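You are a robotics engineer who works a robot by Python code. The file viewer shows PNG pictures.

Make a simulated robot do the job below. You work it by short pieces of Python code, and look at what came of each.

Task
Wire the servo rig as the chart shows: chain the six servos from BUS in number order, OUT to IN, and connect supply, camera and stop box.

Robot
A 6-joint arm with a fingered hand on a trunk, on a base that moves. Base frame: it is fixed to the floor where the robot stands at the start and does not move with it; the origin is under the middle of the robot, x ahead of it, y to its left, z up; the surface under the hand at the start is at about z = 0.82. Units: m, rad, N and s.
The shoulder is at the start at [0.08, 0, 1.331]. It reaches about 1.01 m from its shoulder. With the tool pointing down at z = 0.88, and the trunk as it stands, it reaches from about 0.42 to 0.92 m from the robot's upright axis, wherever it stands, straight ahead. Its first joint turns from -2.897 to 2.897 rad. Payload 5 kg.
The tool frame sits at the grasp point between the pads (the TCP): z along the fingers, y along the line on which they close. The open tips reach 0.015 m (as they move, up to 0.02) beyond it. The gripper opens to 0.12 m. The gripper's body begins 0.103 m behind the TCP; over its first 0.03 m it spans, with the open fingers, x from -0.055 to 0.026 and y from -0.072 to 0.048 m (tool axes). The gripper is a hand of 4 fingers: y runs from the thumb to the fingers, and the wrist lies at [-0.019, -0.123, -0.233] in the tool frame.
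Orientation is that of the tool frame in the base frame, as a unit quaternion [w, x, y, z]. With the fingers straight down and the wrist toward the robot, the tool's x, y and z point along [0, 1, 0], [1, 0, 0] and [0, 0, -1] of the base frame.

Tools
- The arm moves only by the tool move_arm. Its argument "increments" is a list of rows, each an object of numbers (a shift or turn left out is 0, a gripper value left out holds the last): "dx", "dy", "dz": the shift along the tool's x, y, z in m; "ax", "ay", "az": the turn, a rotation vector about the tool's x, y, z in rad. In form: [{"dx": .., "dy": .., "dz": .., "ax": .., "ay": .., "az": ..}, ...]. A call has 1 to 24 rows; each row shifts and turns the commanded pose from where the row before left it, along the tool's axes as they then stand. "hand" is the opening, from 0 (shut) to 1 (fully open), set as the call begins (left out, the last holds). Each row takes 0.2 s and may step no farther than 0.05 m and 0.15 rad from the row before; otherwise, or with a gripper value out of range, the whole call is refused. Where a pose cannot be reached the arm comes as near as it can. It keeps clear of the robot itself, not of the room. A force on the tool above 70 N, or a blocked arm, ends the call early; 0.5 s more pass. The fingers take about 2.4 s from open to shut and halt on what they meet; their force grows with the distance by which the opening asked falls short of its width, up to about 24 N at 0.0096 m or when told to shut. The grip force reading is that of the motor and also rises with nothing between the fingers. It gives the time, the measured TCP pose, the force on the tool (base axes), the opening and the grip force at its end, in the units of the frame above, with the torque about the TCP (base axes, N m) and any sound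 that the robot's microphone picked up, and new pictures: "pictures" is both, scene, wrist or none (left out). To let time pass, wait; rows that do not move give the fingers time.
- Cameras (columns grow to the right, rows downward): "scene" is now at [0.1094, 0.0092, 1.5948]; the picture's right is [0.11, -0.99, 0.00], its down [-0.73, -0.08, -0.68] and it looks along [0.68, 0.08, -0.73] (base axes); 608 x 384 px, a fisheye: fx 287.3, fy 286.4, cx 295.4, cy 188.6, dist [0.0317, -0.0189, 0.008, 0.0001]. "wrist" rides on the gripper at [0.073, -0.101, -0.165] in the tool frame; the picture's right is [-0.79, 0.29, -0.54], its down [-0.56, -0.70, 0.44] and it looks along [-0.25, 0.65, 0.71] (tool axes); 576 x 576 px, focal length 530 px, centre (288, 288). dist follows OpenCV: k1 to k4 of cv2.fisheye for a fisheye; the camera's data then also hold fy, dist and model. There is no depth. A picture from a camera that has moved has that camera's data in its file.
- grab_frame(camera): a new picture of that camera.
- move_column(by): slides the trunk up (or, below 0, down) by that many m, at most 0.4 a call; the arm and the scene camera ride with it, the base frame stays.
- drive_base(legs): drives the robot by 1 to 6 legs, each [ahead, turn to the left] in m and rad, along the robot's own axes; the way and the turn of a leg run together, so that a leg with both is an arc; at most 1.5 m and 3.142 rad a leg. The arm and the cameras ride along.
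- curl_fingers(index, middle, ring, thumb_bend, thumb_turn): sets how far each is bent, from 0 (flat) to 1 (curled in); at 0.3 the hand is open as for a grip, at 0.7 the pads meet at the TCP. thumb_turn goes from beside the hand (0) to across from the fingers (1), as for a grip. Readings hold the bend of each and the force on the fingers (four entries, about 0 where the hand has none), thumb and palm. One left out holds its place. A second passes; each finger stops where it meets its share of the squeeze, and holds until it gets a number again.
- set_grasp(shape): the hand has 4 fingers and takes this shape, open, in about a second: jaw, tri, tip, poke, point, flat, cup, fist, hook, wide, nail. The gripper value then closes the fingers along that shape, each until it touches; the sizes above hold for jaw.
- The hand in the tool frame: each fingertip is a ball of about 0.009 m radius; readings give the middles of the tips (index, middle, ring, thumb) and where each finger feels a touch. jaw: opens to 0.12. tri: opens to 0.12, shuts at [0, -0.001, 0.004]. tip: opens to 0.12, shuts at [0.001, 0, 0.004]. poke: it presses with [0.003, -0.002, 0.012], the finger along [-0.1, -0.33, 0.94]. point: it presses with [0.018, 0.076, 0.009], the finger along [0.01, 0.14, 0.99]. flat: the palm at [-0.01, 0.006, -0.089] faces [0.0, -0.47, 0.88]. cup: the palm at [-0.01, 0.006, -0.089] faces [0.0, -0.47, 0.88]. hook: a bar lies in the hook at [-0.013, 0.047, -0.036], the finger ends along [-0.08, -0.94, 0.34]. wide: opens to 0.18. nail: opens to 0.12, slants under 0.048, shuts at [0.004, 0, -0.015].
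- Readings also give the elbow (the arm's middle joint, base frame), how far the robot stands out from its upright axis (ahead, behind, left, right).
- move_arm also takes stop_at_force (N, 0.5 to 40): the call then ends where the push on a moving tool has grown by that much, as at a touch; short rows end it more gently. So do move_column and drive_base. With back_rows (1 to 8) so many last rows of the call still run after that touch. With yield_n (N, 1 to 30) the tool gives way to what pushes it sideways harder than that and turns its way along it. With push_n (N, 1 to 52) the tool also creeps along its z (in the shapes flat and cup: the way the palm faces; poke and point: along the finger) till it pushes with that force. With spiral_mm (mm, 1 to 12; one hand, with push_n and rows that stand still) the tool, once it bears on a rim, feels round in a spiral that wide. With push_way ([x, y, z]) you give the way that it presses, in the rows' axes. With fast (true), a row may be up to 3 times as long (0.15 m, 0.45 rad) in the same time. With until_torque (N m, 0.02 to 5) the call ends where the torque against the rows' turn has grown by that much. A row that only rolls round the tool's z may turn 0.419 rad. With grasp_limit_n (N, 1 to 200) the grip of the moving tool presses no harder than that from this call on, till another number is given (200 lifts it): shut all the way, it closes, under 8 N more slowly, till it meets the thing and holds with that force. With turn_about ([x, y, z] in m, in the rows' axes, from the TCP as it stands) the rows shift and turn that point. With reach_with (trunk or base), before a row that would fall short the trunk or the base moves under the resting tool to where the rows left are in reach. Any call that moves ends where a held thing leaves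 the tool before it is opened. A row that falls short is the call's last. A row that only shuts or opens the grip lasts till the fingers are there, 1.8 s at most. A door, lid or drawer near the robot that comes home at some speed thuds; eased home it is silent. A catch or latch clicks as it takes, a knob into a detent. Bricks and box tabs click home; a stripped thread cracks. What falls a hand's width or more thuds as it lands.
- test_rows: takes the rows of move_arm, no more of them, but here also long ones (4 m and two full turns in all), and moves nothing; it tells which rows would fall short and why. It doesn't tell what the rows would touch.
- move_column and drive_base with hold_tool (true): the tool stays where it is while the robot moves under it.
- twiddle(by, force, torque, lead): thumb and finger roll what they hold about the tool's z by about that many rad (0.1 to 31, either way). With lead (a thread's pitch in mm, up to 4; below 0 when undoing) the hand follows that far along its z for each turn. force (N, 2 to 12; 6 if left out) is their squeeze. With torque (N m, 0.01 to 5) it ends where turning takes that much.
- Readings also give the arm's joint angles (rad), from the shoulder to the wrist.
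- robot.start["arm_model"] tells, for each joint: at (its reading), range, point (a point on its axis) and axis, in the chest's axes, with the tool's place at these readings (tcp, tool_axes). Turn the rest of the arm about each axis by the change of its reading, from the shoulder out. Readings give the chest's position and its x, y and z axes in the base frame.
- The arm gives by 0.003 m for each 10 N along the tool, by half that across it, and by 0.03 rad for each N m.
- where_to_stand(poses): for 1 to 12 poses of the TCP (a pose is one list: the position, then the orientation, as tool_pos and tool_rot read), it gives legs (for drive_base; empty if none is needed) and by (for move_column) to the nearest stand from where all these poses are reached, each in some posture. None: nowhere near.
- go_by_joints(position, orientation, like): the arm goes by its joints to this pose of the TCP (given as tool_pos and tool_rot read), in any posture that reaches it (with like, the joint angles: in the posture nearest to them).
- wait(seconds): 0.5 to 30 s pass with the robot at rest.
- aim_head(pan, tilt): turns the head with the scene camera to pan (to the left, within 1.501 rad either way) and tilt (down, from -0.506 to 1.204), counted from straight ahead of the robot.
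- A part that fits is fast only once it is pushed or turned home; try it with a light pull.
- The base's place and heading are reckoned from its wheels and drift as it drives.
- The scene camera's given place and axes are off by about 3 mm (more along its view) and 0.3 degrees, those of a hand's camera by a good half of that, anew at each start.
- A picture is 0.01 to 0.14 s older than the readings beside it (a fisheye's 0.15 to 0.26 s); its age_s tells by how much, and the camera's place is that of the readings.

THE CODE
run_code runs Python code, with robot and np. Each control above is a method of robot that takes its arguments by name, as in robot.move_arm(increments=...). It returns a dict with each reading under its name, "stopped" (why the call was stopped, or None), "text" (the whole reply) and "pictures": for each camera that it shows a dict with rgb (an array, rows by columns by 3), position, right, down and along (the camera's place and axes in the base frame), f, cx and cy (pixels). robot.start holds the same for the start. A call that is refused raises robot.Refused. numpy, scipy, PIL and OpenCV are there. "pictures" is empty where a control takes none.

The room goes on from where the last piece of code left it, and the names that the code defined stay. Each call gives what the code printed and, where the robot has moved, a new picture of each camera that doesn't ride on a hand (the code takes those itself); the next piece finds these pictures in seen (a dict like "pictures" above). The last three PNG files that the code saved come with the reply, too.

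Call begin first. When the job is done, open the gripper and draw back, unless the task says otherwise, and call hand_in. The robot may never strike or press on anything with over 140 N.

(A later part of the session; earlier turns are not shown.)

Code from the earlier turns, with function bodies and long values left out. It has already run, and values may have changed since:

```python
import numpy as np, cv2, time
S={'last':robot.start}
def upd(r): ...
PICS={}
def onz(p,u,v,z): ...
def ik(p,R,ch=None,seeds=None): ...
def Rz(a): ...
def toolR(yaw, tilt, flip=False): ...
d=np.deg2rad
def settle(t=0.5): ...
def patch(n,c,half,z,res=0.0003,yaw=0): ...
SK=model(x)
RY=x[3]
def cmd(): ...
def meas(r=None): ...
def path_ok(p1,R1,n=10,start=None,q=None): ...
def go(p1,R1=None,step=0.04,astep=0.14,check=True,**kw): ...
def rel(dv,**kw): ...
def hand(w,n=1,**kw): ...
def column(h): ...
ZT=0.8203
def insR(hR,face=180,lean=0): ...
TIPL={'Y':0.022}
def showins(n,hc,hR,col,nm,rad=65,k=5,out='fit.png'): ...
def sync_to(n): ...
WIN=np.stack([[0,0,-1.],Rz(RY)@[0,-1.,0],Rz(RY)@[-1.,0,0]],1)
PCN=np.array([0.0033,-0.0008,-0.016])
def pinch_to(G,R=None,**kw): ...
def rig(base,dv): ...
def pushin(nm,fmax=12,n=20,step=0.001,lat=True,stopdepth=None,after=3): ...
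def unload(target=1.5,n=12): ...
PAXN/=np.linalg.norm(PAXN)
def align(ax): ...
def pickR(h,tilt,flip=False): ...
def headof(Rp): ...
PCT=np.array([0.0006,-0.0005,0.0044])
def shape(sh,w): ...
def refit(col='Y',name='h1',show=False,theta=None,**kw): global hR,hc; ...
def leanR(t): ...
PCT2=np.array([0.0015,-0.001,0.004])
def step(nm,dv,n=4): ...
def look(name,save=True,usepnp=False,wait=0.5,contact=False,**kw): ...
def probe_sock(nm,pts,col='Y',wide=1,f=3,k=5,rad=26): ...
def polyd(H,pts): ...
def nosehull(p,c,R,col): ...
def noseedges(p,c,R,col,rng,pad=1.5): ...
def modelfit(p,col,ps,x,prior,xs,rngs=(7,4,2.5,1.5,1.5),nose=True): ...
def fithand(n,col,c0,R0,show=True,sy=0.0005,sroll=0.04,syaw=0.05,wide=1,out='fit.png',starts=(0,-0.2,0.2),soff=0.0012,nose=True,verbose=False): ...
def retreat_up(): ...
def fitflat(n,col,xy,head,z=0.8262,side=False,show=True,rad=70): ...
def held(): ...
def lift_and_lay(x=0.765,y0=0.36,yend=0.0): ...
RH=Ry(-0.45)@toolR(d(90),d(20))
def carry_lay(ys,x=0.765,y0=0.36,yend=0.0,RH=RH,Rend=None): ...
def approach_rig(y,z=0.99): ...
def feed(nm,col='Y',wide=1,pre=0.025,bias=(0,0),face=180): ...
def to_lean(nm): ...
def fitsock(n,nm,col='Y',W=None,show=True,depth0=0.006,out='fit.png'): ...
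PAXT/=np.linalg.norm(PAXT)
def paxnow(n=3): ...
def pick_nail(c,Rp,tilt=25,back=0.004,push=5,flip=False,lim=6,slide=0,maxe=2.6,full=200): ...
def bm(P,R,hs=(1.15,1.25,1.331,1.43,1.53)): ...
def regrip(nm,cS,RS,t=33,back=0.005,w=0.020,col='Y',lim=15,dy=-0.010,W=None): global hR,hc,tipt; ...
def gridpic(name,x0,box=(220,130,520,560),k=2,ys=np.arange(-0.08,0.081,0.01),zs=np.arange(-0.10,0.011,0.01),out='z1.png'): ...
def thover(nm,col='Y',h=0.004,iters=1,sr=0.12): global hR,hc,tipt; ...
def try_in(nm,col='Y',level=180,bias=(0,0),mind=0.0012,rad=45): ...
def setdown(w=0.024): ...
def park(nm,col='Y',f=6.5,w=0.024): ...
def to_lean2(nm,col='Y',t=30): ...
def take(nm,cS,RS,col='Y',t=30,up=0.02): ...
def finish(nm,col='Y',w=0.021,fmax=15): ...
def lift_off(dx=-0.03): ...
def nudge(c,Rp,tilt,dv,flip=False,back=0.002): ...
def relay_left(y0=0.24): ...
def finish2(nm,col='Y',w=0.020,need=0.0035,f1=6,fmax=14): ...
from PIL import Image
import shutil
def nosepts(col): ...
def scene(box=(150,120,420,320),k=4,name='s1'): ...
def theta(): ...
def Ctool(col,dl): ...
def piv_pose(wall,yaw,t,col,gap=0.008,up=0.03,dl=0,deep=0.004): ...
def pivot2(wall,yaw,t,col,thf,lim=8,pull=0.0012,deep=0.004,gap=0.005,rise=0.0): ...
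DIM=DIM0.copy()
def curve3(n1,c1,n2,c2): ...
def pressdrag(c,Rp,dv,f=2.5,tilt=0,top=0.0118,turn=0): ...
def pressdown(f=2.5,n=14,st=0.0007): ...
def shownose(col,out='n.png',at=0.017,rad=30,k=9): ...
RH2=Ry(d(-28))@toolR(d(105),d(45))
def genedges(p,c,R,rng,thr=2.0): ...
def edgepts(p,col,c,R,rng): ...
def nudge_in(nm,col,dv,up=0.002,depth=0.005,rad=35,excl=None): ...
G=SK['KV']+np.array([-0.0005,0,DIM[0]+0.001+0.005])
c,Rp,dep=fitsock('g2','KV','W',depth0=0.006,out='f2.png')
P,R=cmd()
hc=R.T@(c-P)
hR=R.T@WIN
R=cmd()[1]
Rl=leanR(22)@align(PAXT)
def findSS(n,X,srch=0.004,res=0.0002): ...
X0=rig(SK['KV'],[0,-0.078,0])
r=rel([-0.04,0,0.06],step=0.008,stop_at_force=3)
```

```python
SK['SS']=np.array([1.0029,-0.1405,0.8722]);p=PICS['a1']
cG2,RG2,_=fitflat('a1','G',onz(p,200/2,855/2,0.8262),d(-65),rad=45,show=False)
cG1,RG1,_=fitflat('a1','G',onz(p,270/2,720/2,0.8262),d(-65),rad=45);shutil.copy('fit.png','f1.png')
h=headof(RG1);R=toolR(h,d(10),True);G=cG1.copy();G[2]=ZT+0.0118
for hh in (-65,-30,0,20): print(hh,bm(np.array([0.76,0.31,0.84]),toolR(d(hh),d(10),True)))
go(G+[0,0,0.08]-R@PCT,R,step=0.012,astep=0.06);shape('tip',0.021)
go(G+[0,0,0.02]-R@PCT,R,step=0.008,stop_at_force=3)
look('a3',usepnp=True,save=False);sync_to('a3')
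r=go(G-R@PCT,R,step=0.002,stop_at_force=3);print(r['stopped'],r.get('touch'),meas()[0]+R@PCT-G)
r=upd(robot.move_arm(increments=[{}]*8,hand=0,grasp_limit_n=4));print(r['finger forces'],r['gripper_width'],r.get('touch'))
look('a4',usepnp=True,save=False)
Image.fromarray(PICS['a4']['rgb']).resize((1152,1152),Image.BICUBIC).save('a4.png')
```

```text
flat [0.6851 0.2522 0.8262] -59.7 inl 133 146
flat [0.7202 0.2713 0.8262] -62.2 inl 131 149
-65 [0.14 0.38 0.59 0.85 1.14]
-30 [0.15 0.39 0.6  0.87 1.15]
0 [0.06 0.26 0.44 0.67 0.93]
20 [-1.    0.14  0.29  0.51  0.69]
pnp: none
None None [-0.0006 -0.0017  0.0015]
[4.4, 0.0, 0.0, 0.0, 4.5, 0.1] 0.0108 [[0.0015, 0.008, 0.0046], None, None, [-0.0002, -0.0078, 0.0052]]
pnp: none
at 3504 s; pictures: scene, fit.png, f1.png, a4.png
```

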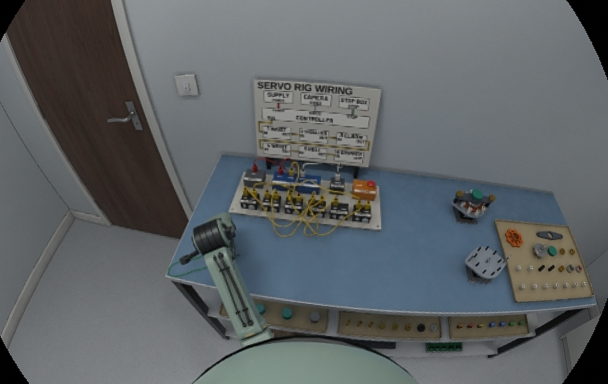

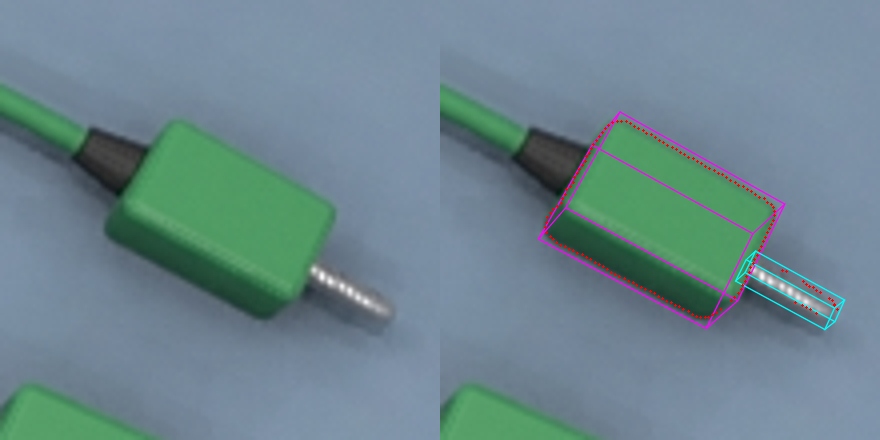

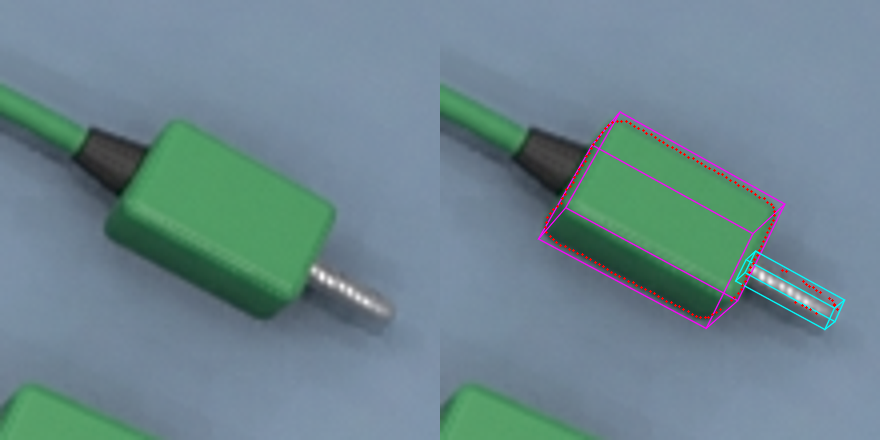

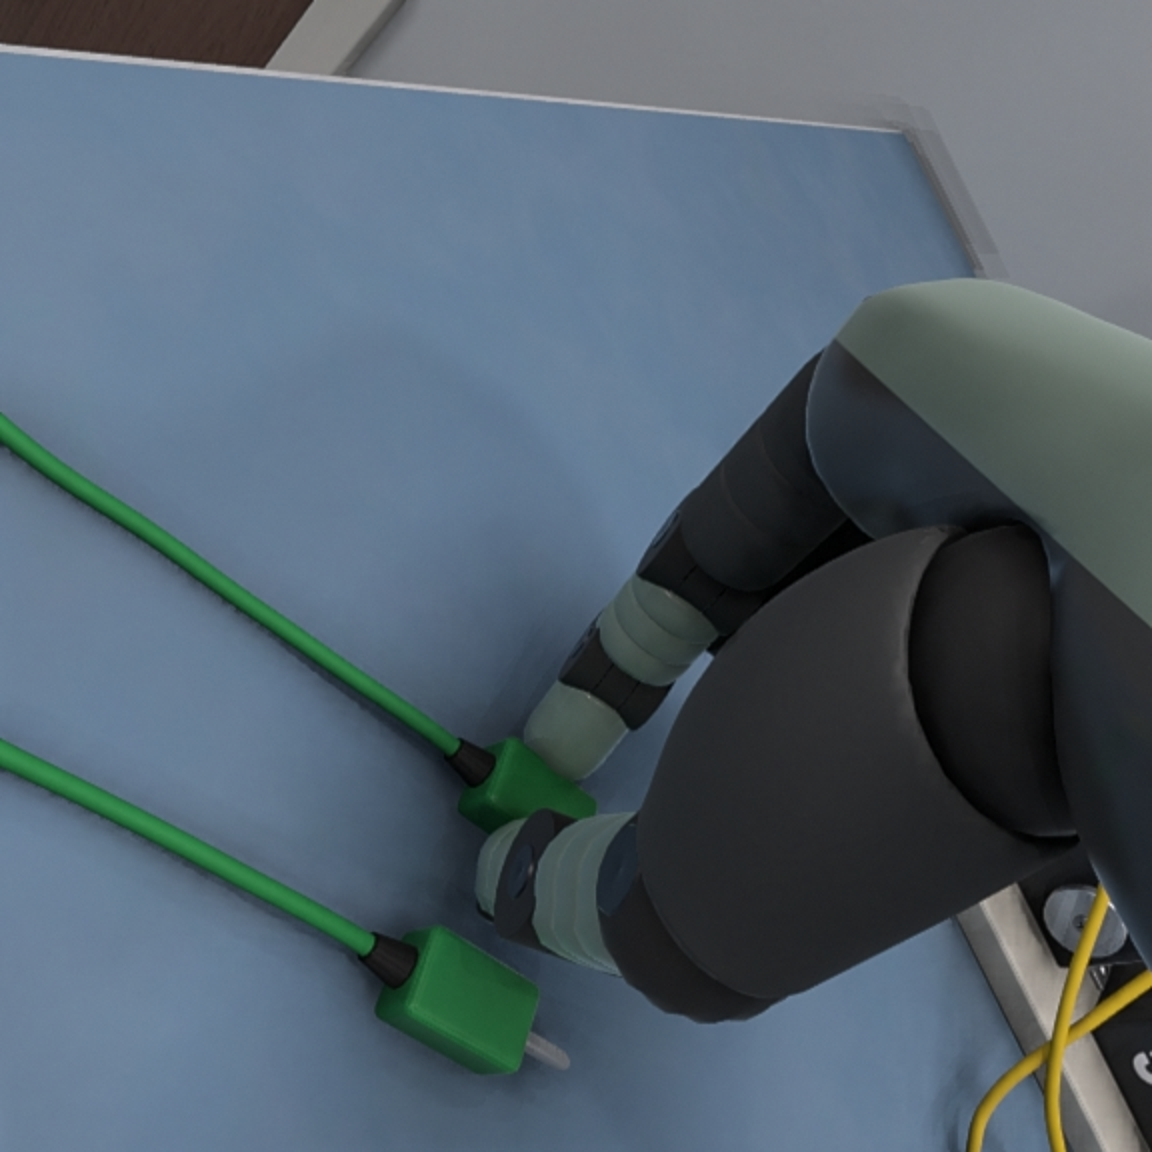

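```python
S['pc']=PCT.copy();z=ZT+0.0135
column(1.40)
for (x,y,hh) in [(0.722,0.272,-62),(0.75,0.29,-40),(0.775,0.32,-12),(0.792,0.355,12),(0.797,0.365,25)]:
    r=pinch_to([x,y,z],toolR(d(hh),d(10),True),step=0.004,astep=0.05,free=False);print(r['contact_force'],r['finger forces'])
settle(2)
r=pinch_to([0.797,0.365,ZT+0.0115],step=0.001,free=False)
hand(0.024,5);rel([0,0,0.06],step=0.01)
shape('nail',0.026);S['pc']=PCN.copy()
pinch_to([0.77,0.33,0.96],toolR(d(120),0),step=0.012,astep=0.1)
pinch_to([0.75,0.33,0.92],toolR(d(40),d(10)),step=0.012,astep=0.1)
look('a1',usepnp=True);sync_to('a1')
Image.fromarray(PICS['a1']['rgb']).resize((1152,1152),Image.BICUBIC).save('a1.png')
c,Rp,_=fitflat('a1','G',np.array([0.797,0.36]),d(10),rad=60)
```

```text
[0.3, 1.1, 0.5] [4.7, 0.1, 0.0, 0.0, 4.7, 0.0]
[0.1, 0.2, 0.0] [4.7, 0.0, 0.0, 0.1, 4.7, 0.0]
[-0.2, 0.5, 0.3] [4.8, 0.0, 0.0, 0.0, 4.6, 0.0]
[-0.4, -1.0, -0.1] [4.8, 0.0, 0.0, 0.1, 4.6, 0.0]
[0.5, 0.0, -0.9] [4.7, 0.1, 0.0, 0.1, 4.7, 0.0]
flat [0.7951 0.3645 0.8262] -6.0 inl 132 150
at 3534 s; pictures: scene, a1.png, fit.png
```

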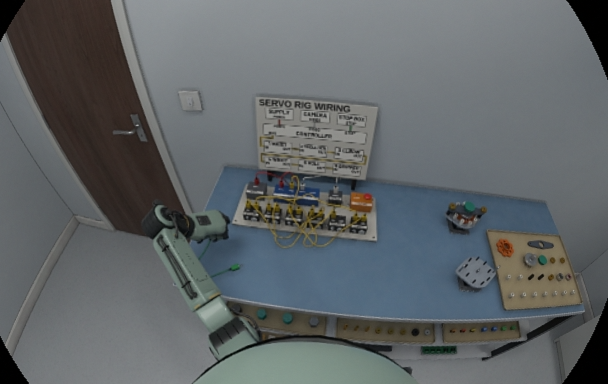

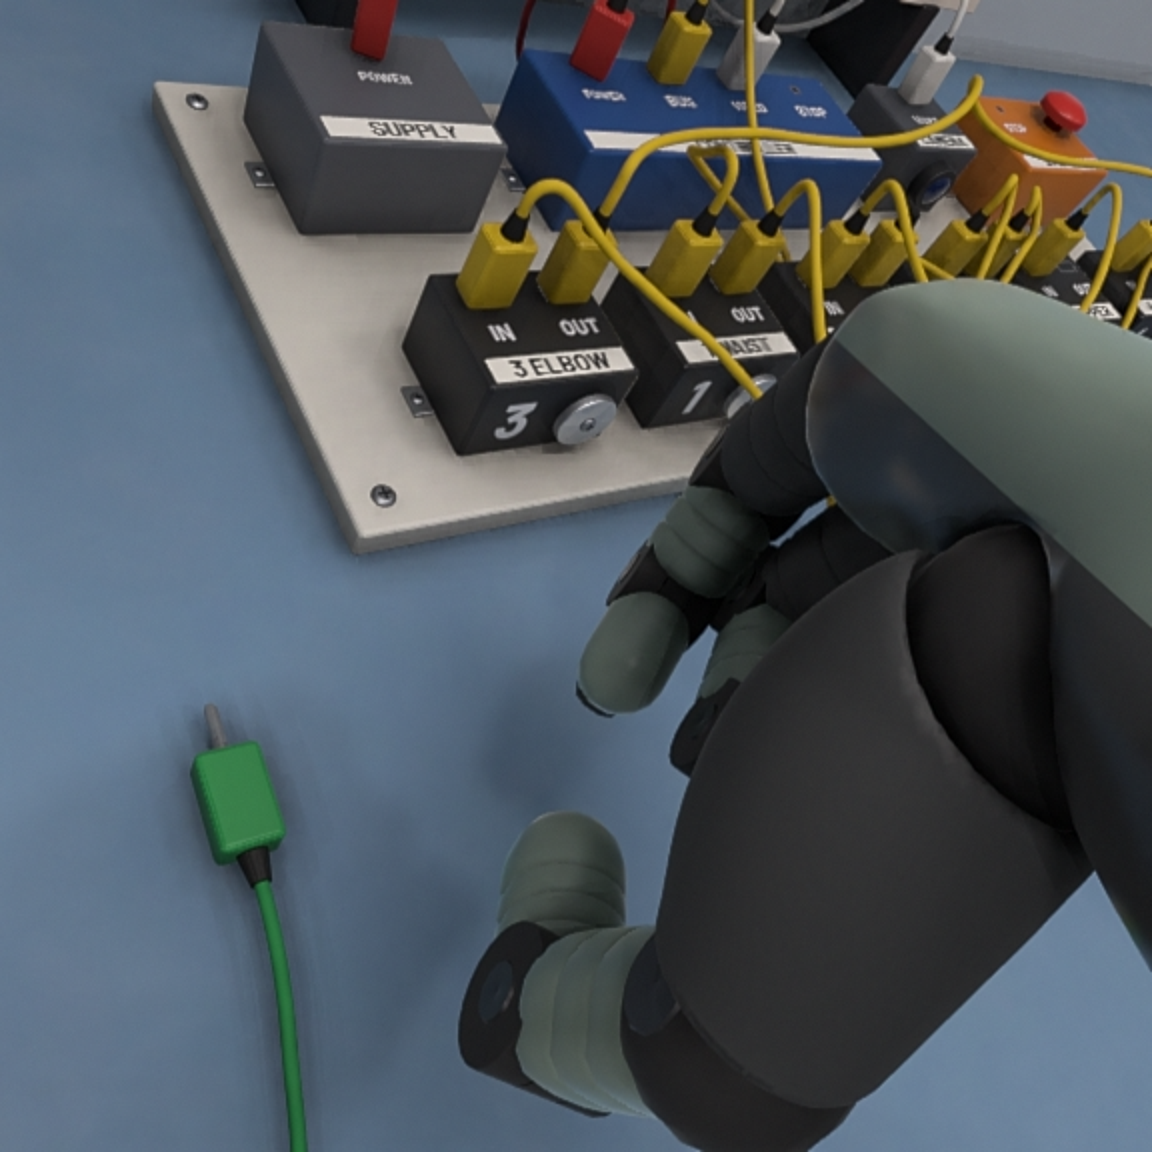

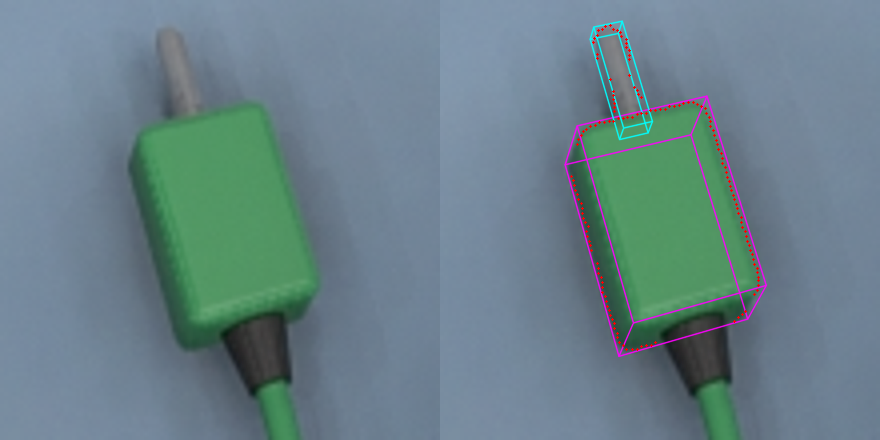

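```python
for h in (-6,0,10):
    for t in (16,22):
        R=pickR(d(h),t);print(h,t,bm(c-R@PCN,R),path_ok(c+[0,0,0.03]-R@PCN,R))
print(S['last']['joint angles'])
```

```text
-6 16 [-1.    0.01 -1.   -1.   -1.  ] (False, np.float64(0.9), array([-0.8122,  1.0504,  0.    ,  0.1396, -0.5758, -1.6049,  2.6592]))
-6 22 [-1.    0.02 -1.   -1.   -1.  ] (False, np.float64(1.0), array([-0.8299,  1.0819,  0.    ,  0.0349, -0.6021, -1.553 ,  2.8513]))
0 16 [-1.    0.01  0.27 -1.   -1.  ] (False, np.float64(1.0), array([-0.8134,  0.8576,  0.    ,  0.5456, -0.5943, -1.7563,  2.536 ]))
0 22 [-1.    0.03  0.24 -1.   -1.  ] (False, np.float64(1.0), array([-0.8361,  1.0358,  0.    ,  0.115 , -0.6533, -1.5285,  2.759 ]))
10 16 [-1.    0.04  0.23 -1.   -1.  ] (True, np.float64(0.22971168196705438), array([-0.8224,  0.856 ,  0.    ,  0.5181, -0.6529, -1.65  ,  2.417 ]))
10 22 [-1.    0.08  0.25 -1.   -1.  ] (True, np.float64(0.23699844492982436), array([-0.8416,  0.7684,  0.    ,  0.6649, -0.7093, -1.6499,  2.4551]))
[-0.801, 0.433, 0.0, 1.499, -0.672, -1.777, 1.529]
at 3534 s; pictures: none, as the robot has not moved
```

```python
hs=(1.22,1.25,1.27,1.29,1.31,1.33)
for t in (10,16,22):
    R=pickR(headof(Rp),t);print(t,bm(c+[0,0,0.002]-R@PCN,R,hs=hs),bm(c+[0,0,0.04]-R@PCN,R,hs=hs))
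R=pickR(headof(Rp),22)
print(ik(c-R@PCN,R,(np.array([0.17,0,1.29]),np.eye(3)),seeds=[[-0.8,0.8,0,0.6,-0.6,-1.6,2.6]]))
```

```text
10 [-1.    0.02  0.11 -1.   -1.   -1.  ] [-1.   -1.   -1.    0.03  0.13 -1.  ]
16 [-1.    0.    0.06  0.14 -1.   -1.  ] [-1.   -1.   -1.    0.01  0.07  0.15]
22 [-1.    0.01  0.06  0.12  0.19 -1.  ] [-1.   -1.   -1.    0.02  0.07  0.13]
[array([-0.824 ,  0.9256,  0.    ,  0.5891, -0.6527, -1.8805,  2.6129])]
at 3534 s; pictures: none, as the robot has not moved
```

```python
pinch_to([0.78,0.36,0.875],toolR(d(30),d(18)),step=0.01,astep=0.06)
column(1.315)
look('a2',usepnp=True,save=False);sync_to('a2');c,Rp,_=fitflat('a2','G',c,d(-6),rad=60,show=False)
hc,hR=pick_nail(c,Rz(d(2)),tilt=22,back=0.004);S['off']=0.0035
pinch_to([0.775,0.35,0.875],toolR(d(25),d(22)),step=0.008,astep=0.06);held()
refit('G',show=True);shownose('G',at=0.02)
```

```text
flat [0.7951 0.3645 0.8262] -6.2 inl 139 162
t 3542.8 pos [0.7948, 0.3631, 0.814] F [-0.4, 0.2, 0.5] M [0.0, 0.0, -0.02] w 0.0256 ff [0.2, 0.0, 0.0, 0.0, 0.4, 0.1] stopped stopped in row 11: the force on the tool changed by as much as was asked; the commanded pose now lies on the row's line, as far along as the tool got
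touch at [ 0.8 -0.3 -0.1] [None, None, None, [-0.003, -0.0264, -0.0072]]
closed [ 0.3  0.3 -0. ] 0.0114 [7.8, 0.1, 0.0, 0.1, 8.5, 0.0]
lifted 0.0108 [9.1, 0.0, 0.0, 0.0, 9.1, 0.0] [[0.0027, 0.0063, -0.0119], None, None, [0.0015, -0.0102, -0.0151]]
hand fit inl 158 / 205 theta 73.2 roll,yaw -0.002 0.04 pinch in plug [-2.7 -0.2  3.7]
at 3550 s; pictures: scene, fit.png, n.png
```

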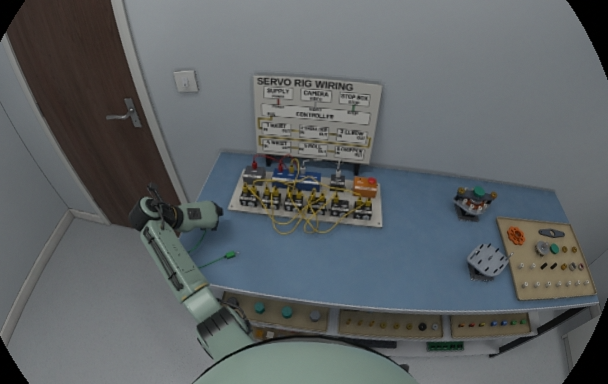

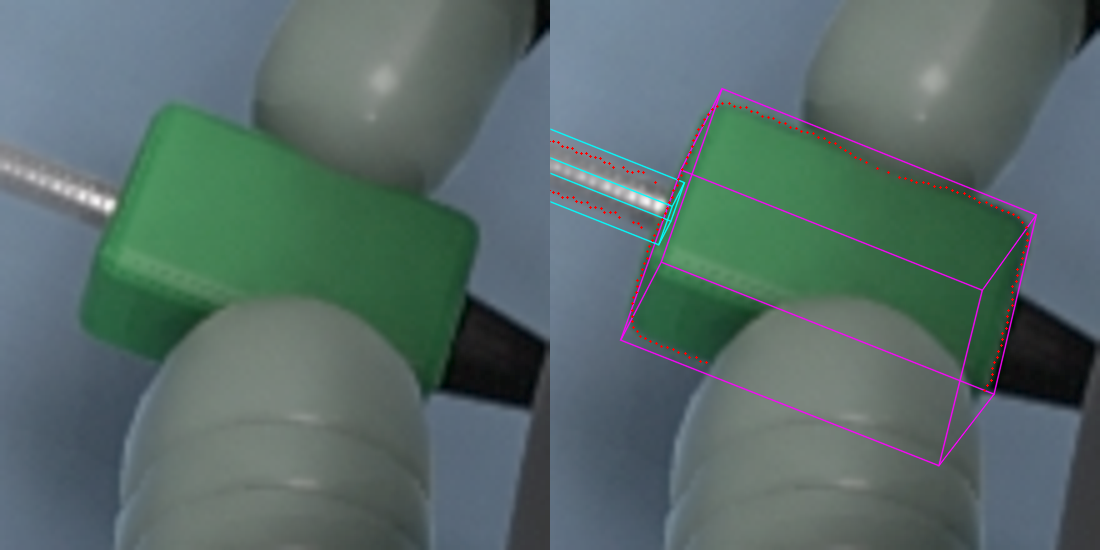

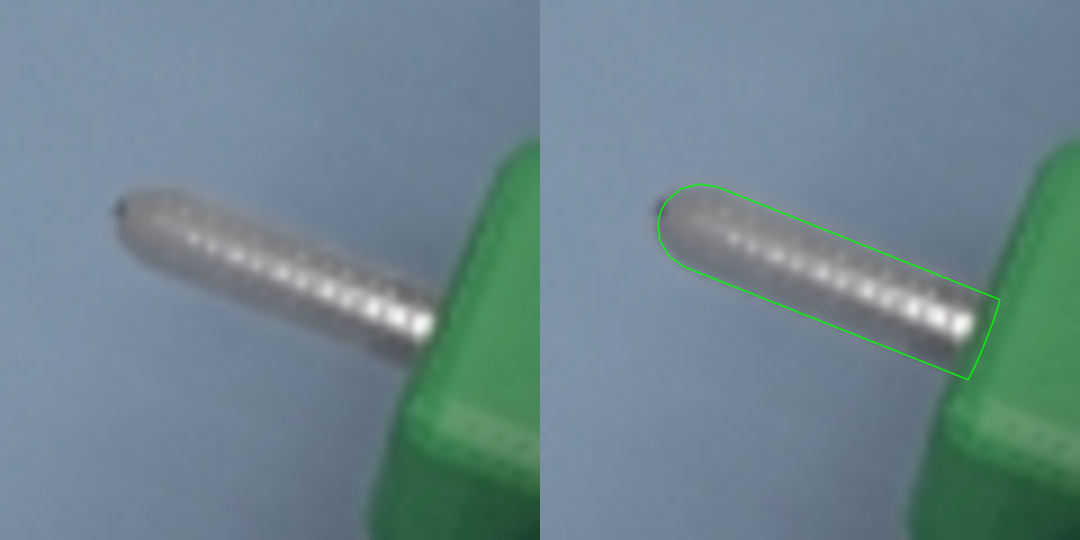

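```python
pinch_to([0.74,0.33,0.99],toolR(d(70),d(18)),step=0.01,astep=0.05);held();column(1.55)
pinch_to([0.71,0.30,1.13],RH,step=0.01,astep=0.05);held()
pinch_to([0.69,0.30,1.22],RH2,step=0.008,astep=0.04);held()
pinch_to([0.675,0.29,1.305],RH2,step=0.008);held();settle(1)
for y in (0.15,0.0,-0.11): pinch_to([0.675,y,1.305],RH2,step=0.008);held()
settle(3)
scene((250,130,420,330),5)
```

```text
at 3584 s; pictures: scene, s1.png
```

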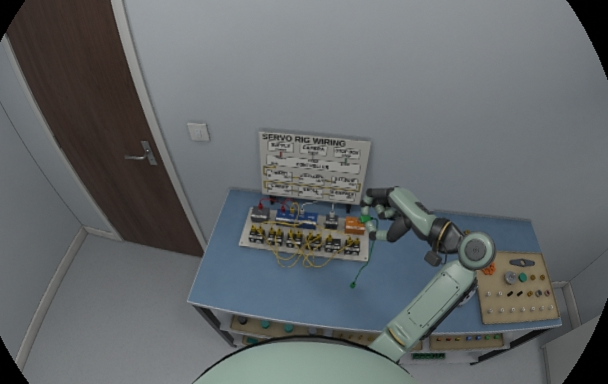

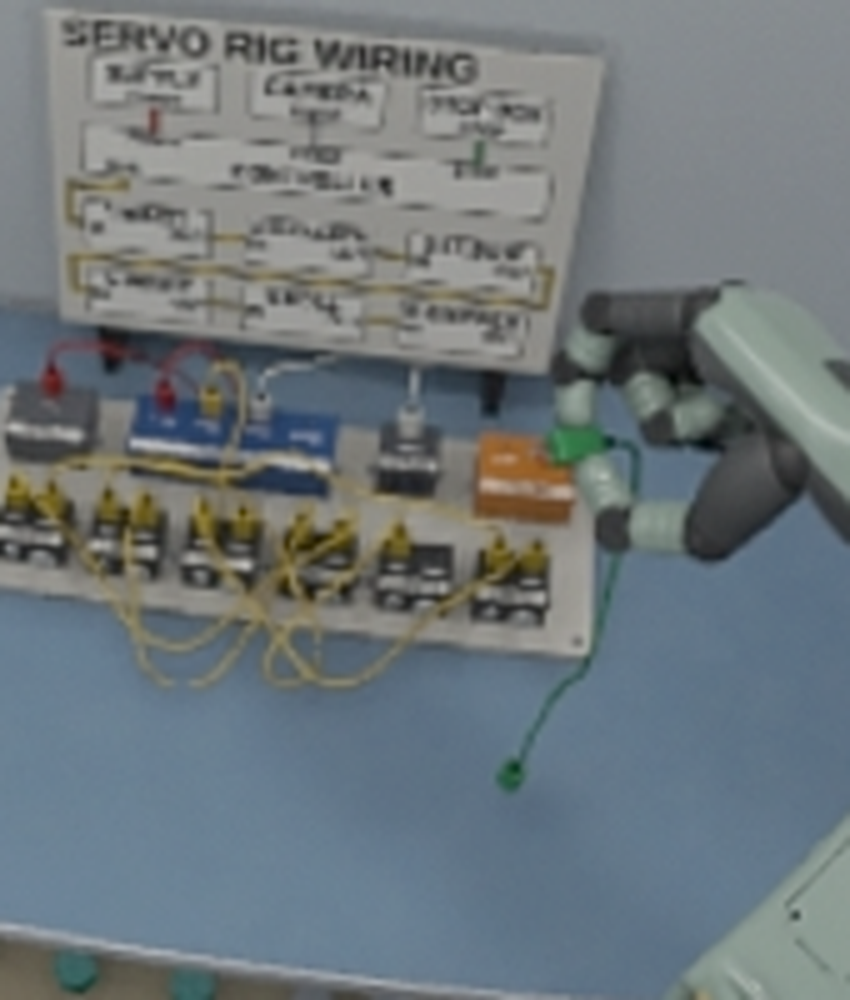

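```python
s=PICS['s']
for z in (0.85,0.87,0.89): print(z,onz(s,250+510/5,130+775/5,z))
pinch_to([0.675,-0.125,1.268],RH2,step=0.005);settle(1)
for G,R in [((0.68,-0.165,1.24),RH2),((0.70,-0.21,1.20),RH),((0.74,-0.27,1.13),toolR(d(95),d(10))),((0.80,-0.30,1.05),toolR(d(90),d(0)))]:
    pinch_to(G,R,step=0.007,astep=0.04);held()
column(1.331)
WPE=np.array([0.840,-0.2146,0.8303])
go(*piv_pose(WPE,-90,8,'G',gap=0.02,up=0.09),step=0.008,astep=0.04);held()
r=go(*piv_pose(WPE,-90,12,'G',gap=0.006,up=0.03),step=0.006,astep=0.04,stop_at_force=4);held()
refit('G',show=True)
Image.fromarray(PICS['h1']['rgb']).resize((1152,1152),Image.BICUBIC).save('h1.png')
scene((300,170,440,310),7)
```

```text
0.85 [ 0.7201 -0.1495  0.85  ]
0.87 [ 0.711  -0.1462  0.87  ]
0.89 [ 0.7018 -0.1429  0.89  ]
hand fit inl 144 / 190 theta 74.4 roll,yaw 0.012 0.058 pinch in plug [-2.9 -0.2  4.1]
at 3611 s; pictures: scene, fit.png, h1.png, s1.png
```

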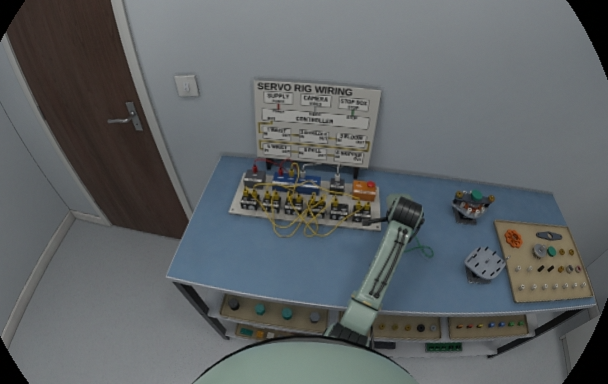

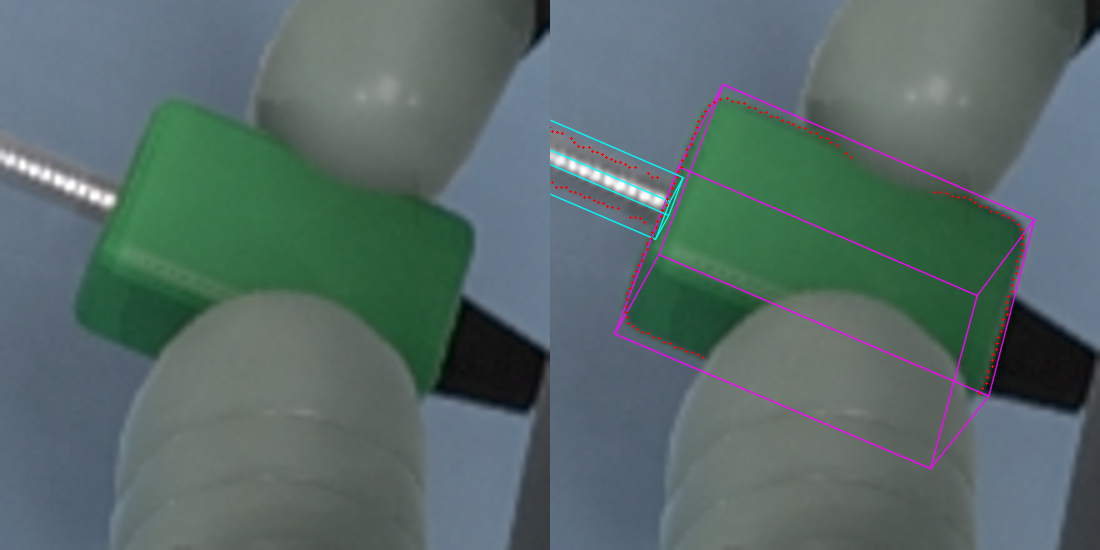

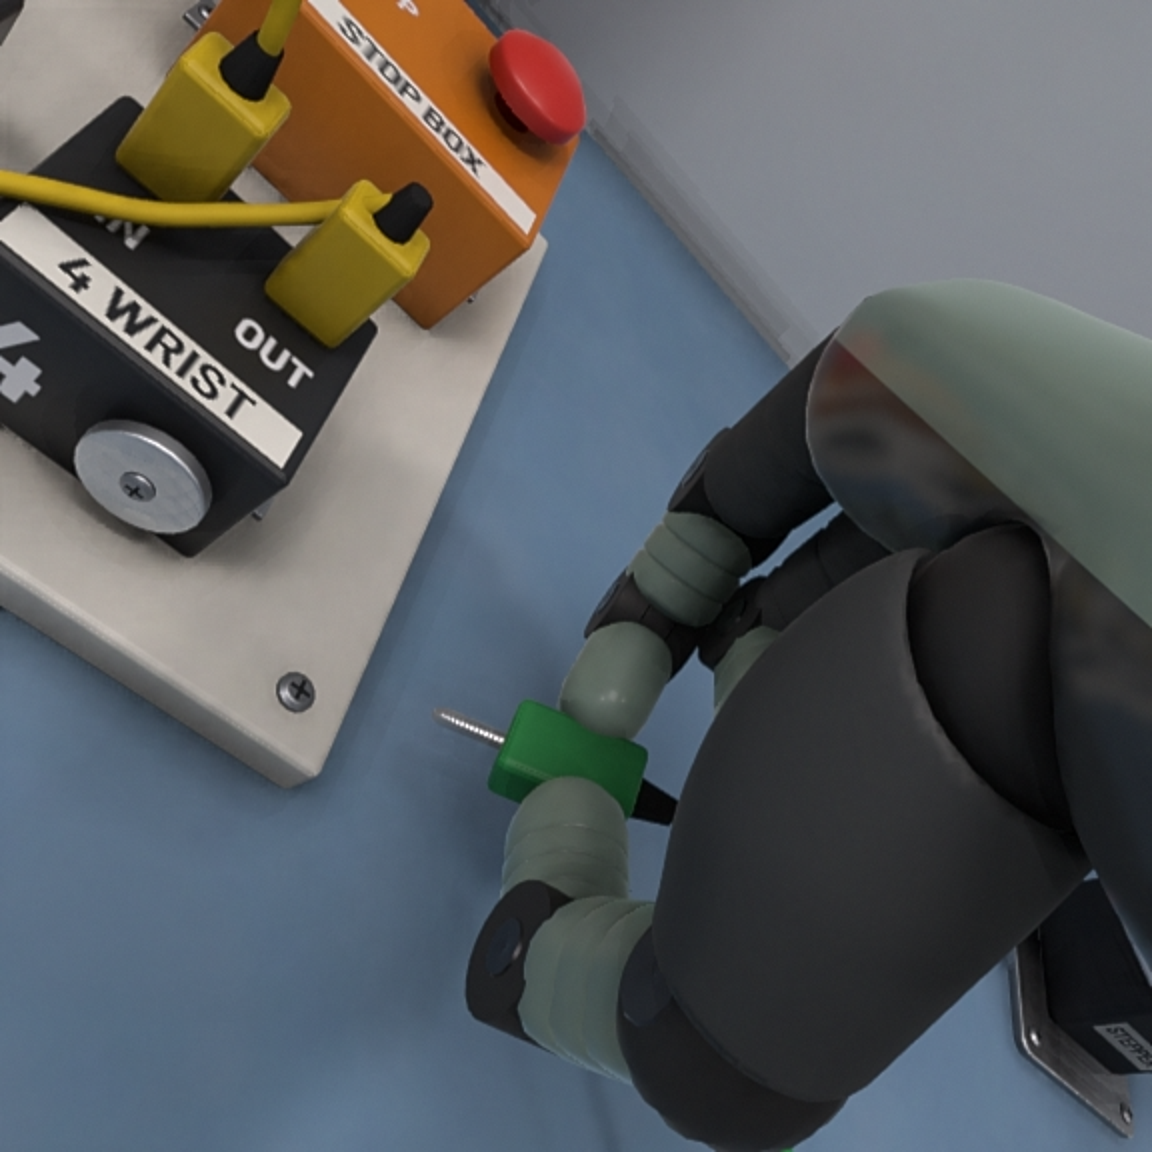

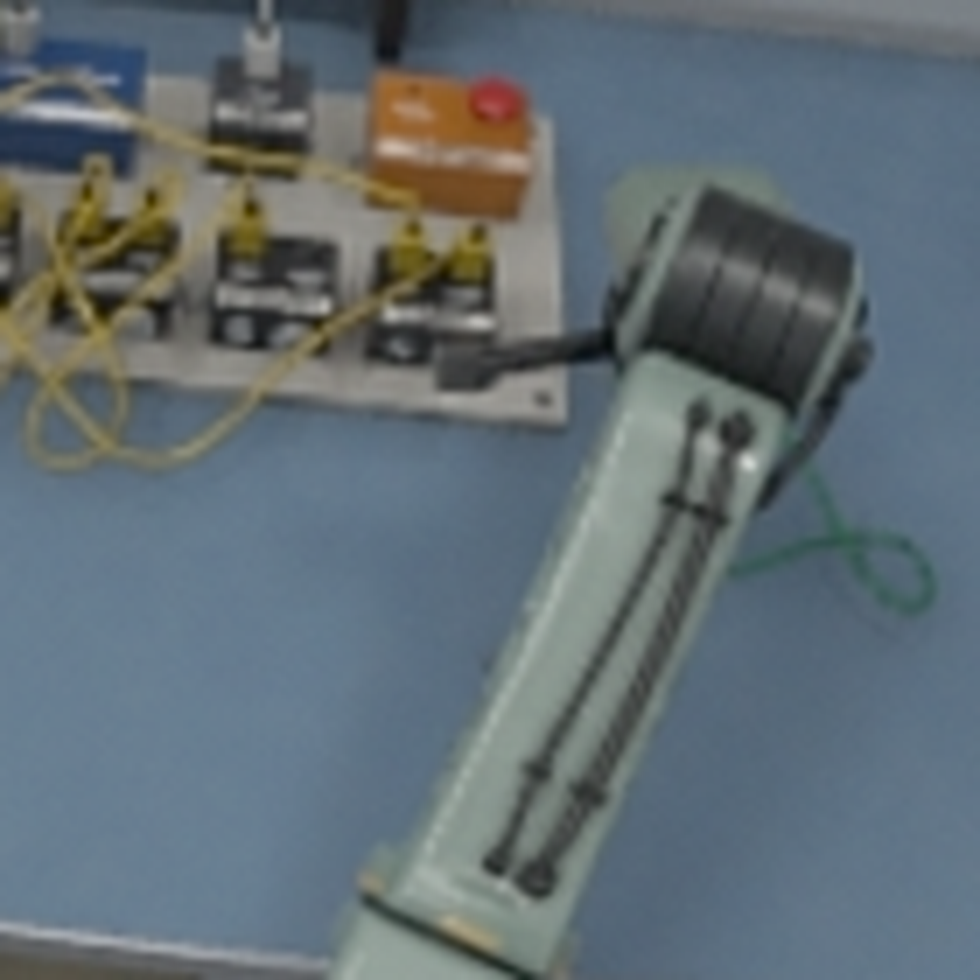

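```python
p=PICS['h1'];print(p['npnp'])
b=onz(p,288/2,787/2,ZT);print('bottom corner',b)
for z in (0.8283,0.8303): print(z,onz(p,318/2,775/2,z),onz(p,400/2,595/2,z))
ok=pivot2(WPE,-90,12,'G',40,pull=0.0008,deep=0.0058,gap=0.004,lim=8)
r=S['last'];print(ok,r['gripper_width'],r['finger forces'],r['touch'])
```

```text
4
bottom corner [ 0.8325 -0.2143  0.8203]
0.8283 [ 0.8335 -0.2154  0.8283] [ 0.8814 -0.2185  0.8283]
0.8303 [ 0.8323 -0.2145  0.8303] [ 0.8797 -0.2175  0.8303]
-5:[ 0.  -0.4  0.2] -10:[ 0.3 -0.2 -0.1] -15:[ 0.1 -1.2 -0.3] -20:[ 0.2 -0.7  0.4] -25:[-0.2 -1.5  0.2] -29:[-0.  -1.1  0.4] -34:[ 0.1 -0.2 -0.1] [3.4, 0.1, 0.0, 0.0, 3.4, 0.0]
hand fit inl 117 / 162 theta 50.1 roll,yaw 0.017 0.072 pinch in plug [-2.6 -0.3  2.4]
True 0.0092 [10.1, 0.1, 0.0, 0.0, 10.1, 0.1] [[0.0032, 0.0062, -0.0121], None, None, [0.0027, -0.0108, -0.0136]]
at 3626 s; pictures: scene, fit.png
```

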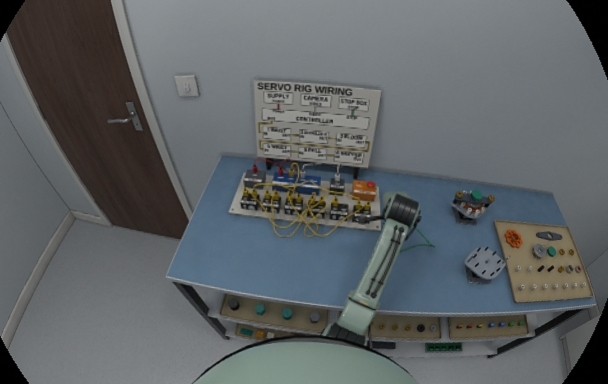

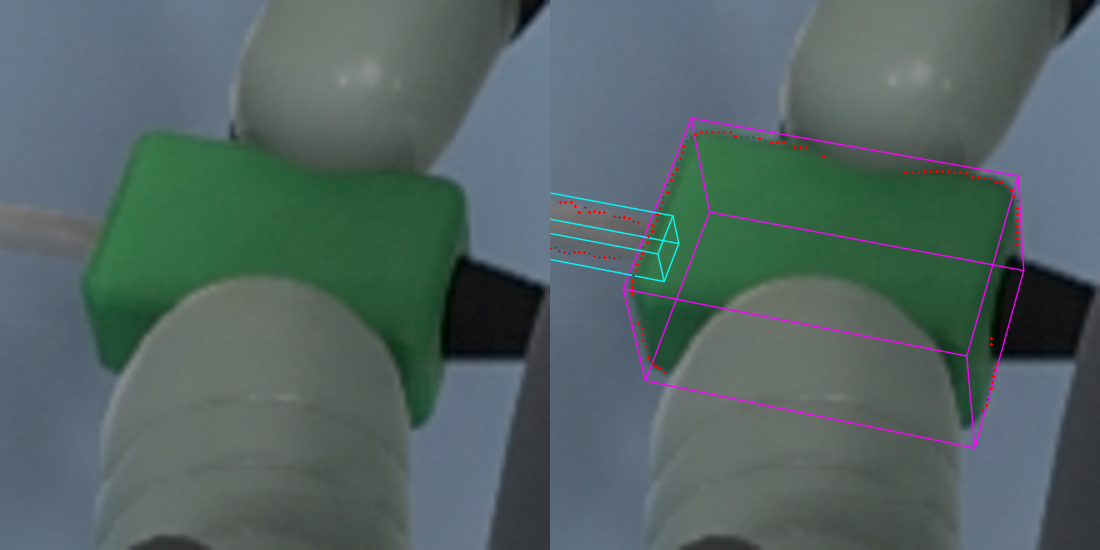

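```python
refit('G',soff=0.0006)
go(*piv_pose(WPE,-90,12,'G',gap=0.004,up=0.02),step=0.005,astep=0.04)
ok=pivot2(WPE,-90,12,'G',33,pull=0.001,deep=0.0058,gap=0.003,lim=8)
r=S['last'];print(ok,r['gripper_width'],r['finger forces'],r['touch'])
shownose('G',at=0.02)
```

```text
hand fit inl 109 / 157 theta 50.1 roll,yaw 0.024 0.071 pinch in plug [-2.9  0.   3.1]
-4:[ 0.  -0.8 -0.1] -9:[ 0.2 -1.3  0.4] -13:[ 0.2 -0.9  0.2] -17:[-0.2 -1.   0.1] [4.4, 0.1, 0.0, 0.0, 4.5, 0.1]
hand fit inl 98 / 135 theta 41.1 roll,yaw 0.033 0.003 pinch in plug [-2.4 -0.5  3.3]
True 0.0083 [10.9, 0.0, 0.0, 0.1, 10.9, 0.0] [[0.0022, 0.0066, -0.013], None, None, [0.0014, -0.0099, -0.0127]]
at 3639 s; pictures: scene, fit.png, n.png
```

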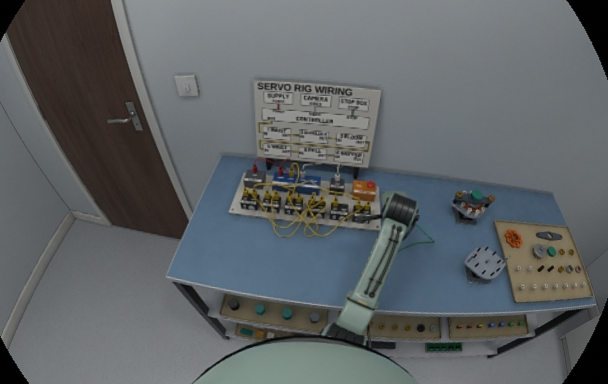

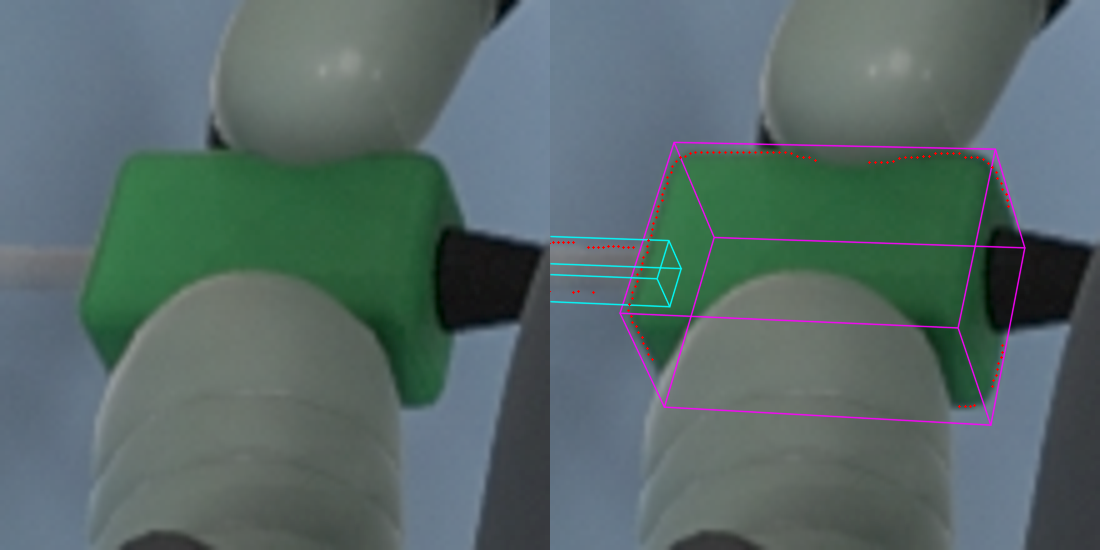

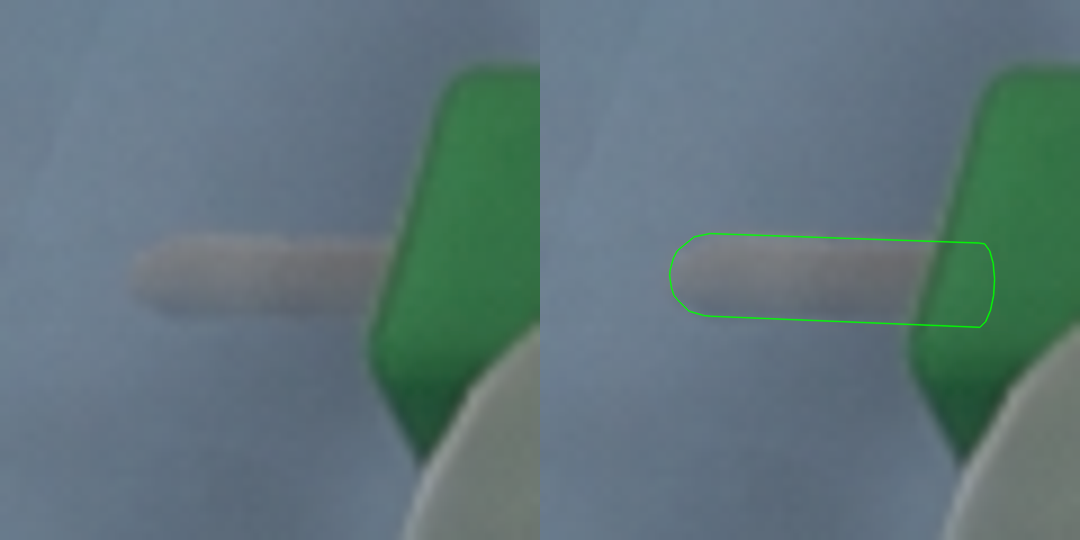

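```python
tipt=hc+hR[:,0]*TIPL['G']
pinch_to([0.85,-0.24,0.97],step=0.008);held()
Ri=insR(hR,105)
go(rig(SK['SS'],[-0.08,-0.06,0.09])-Ri@tipt,Ri,step=0.008,astep=0.04);held()
go(rig(SK['SS'],[0,0,0.07])-Ri@tipt,Ri,step=0.006);held()
r=go(rig(SK['SS'],[0,0,0.025])-Ri@tipt,Ri,step=0.004,stop_at_force=3);held()
refit('G');showins('h1',hc,hR,'G','SS',rad=70,k=4)
Image.fromarray(PICS['h1']['rgb']).resize((1152,1152),Image.BICUBIC).save('h1.png')
scene((300,140,440,290),7)
```

```text
hand fit inl 125 / 153 theta 40.8 roll,yaw 0.01 0.022 pinch in plug [-2.6 -0.2  4. ]
tip-socket (rig frame, mm) [ 0.72  1.39 25.  ] axis [ 0.02   0.002 -1.   ] wide [-0.959 -0.283 -0.02 ]
at 3653 s; pictures: scene, fit.png, h1.png, s1.png
```

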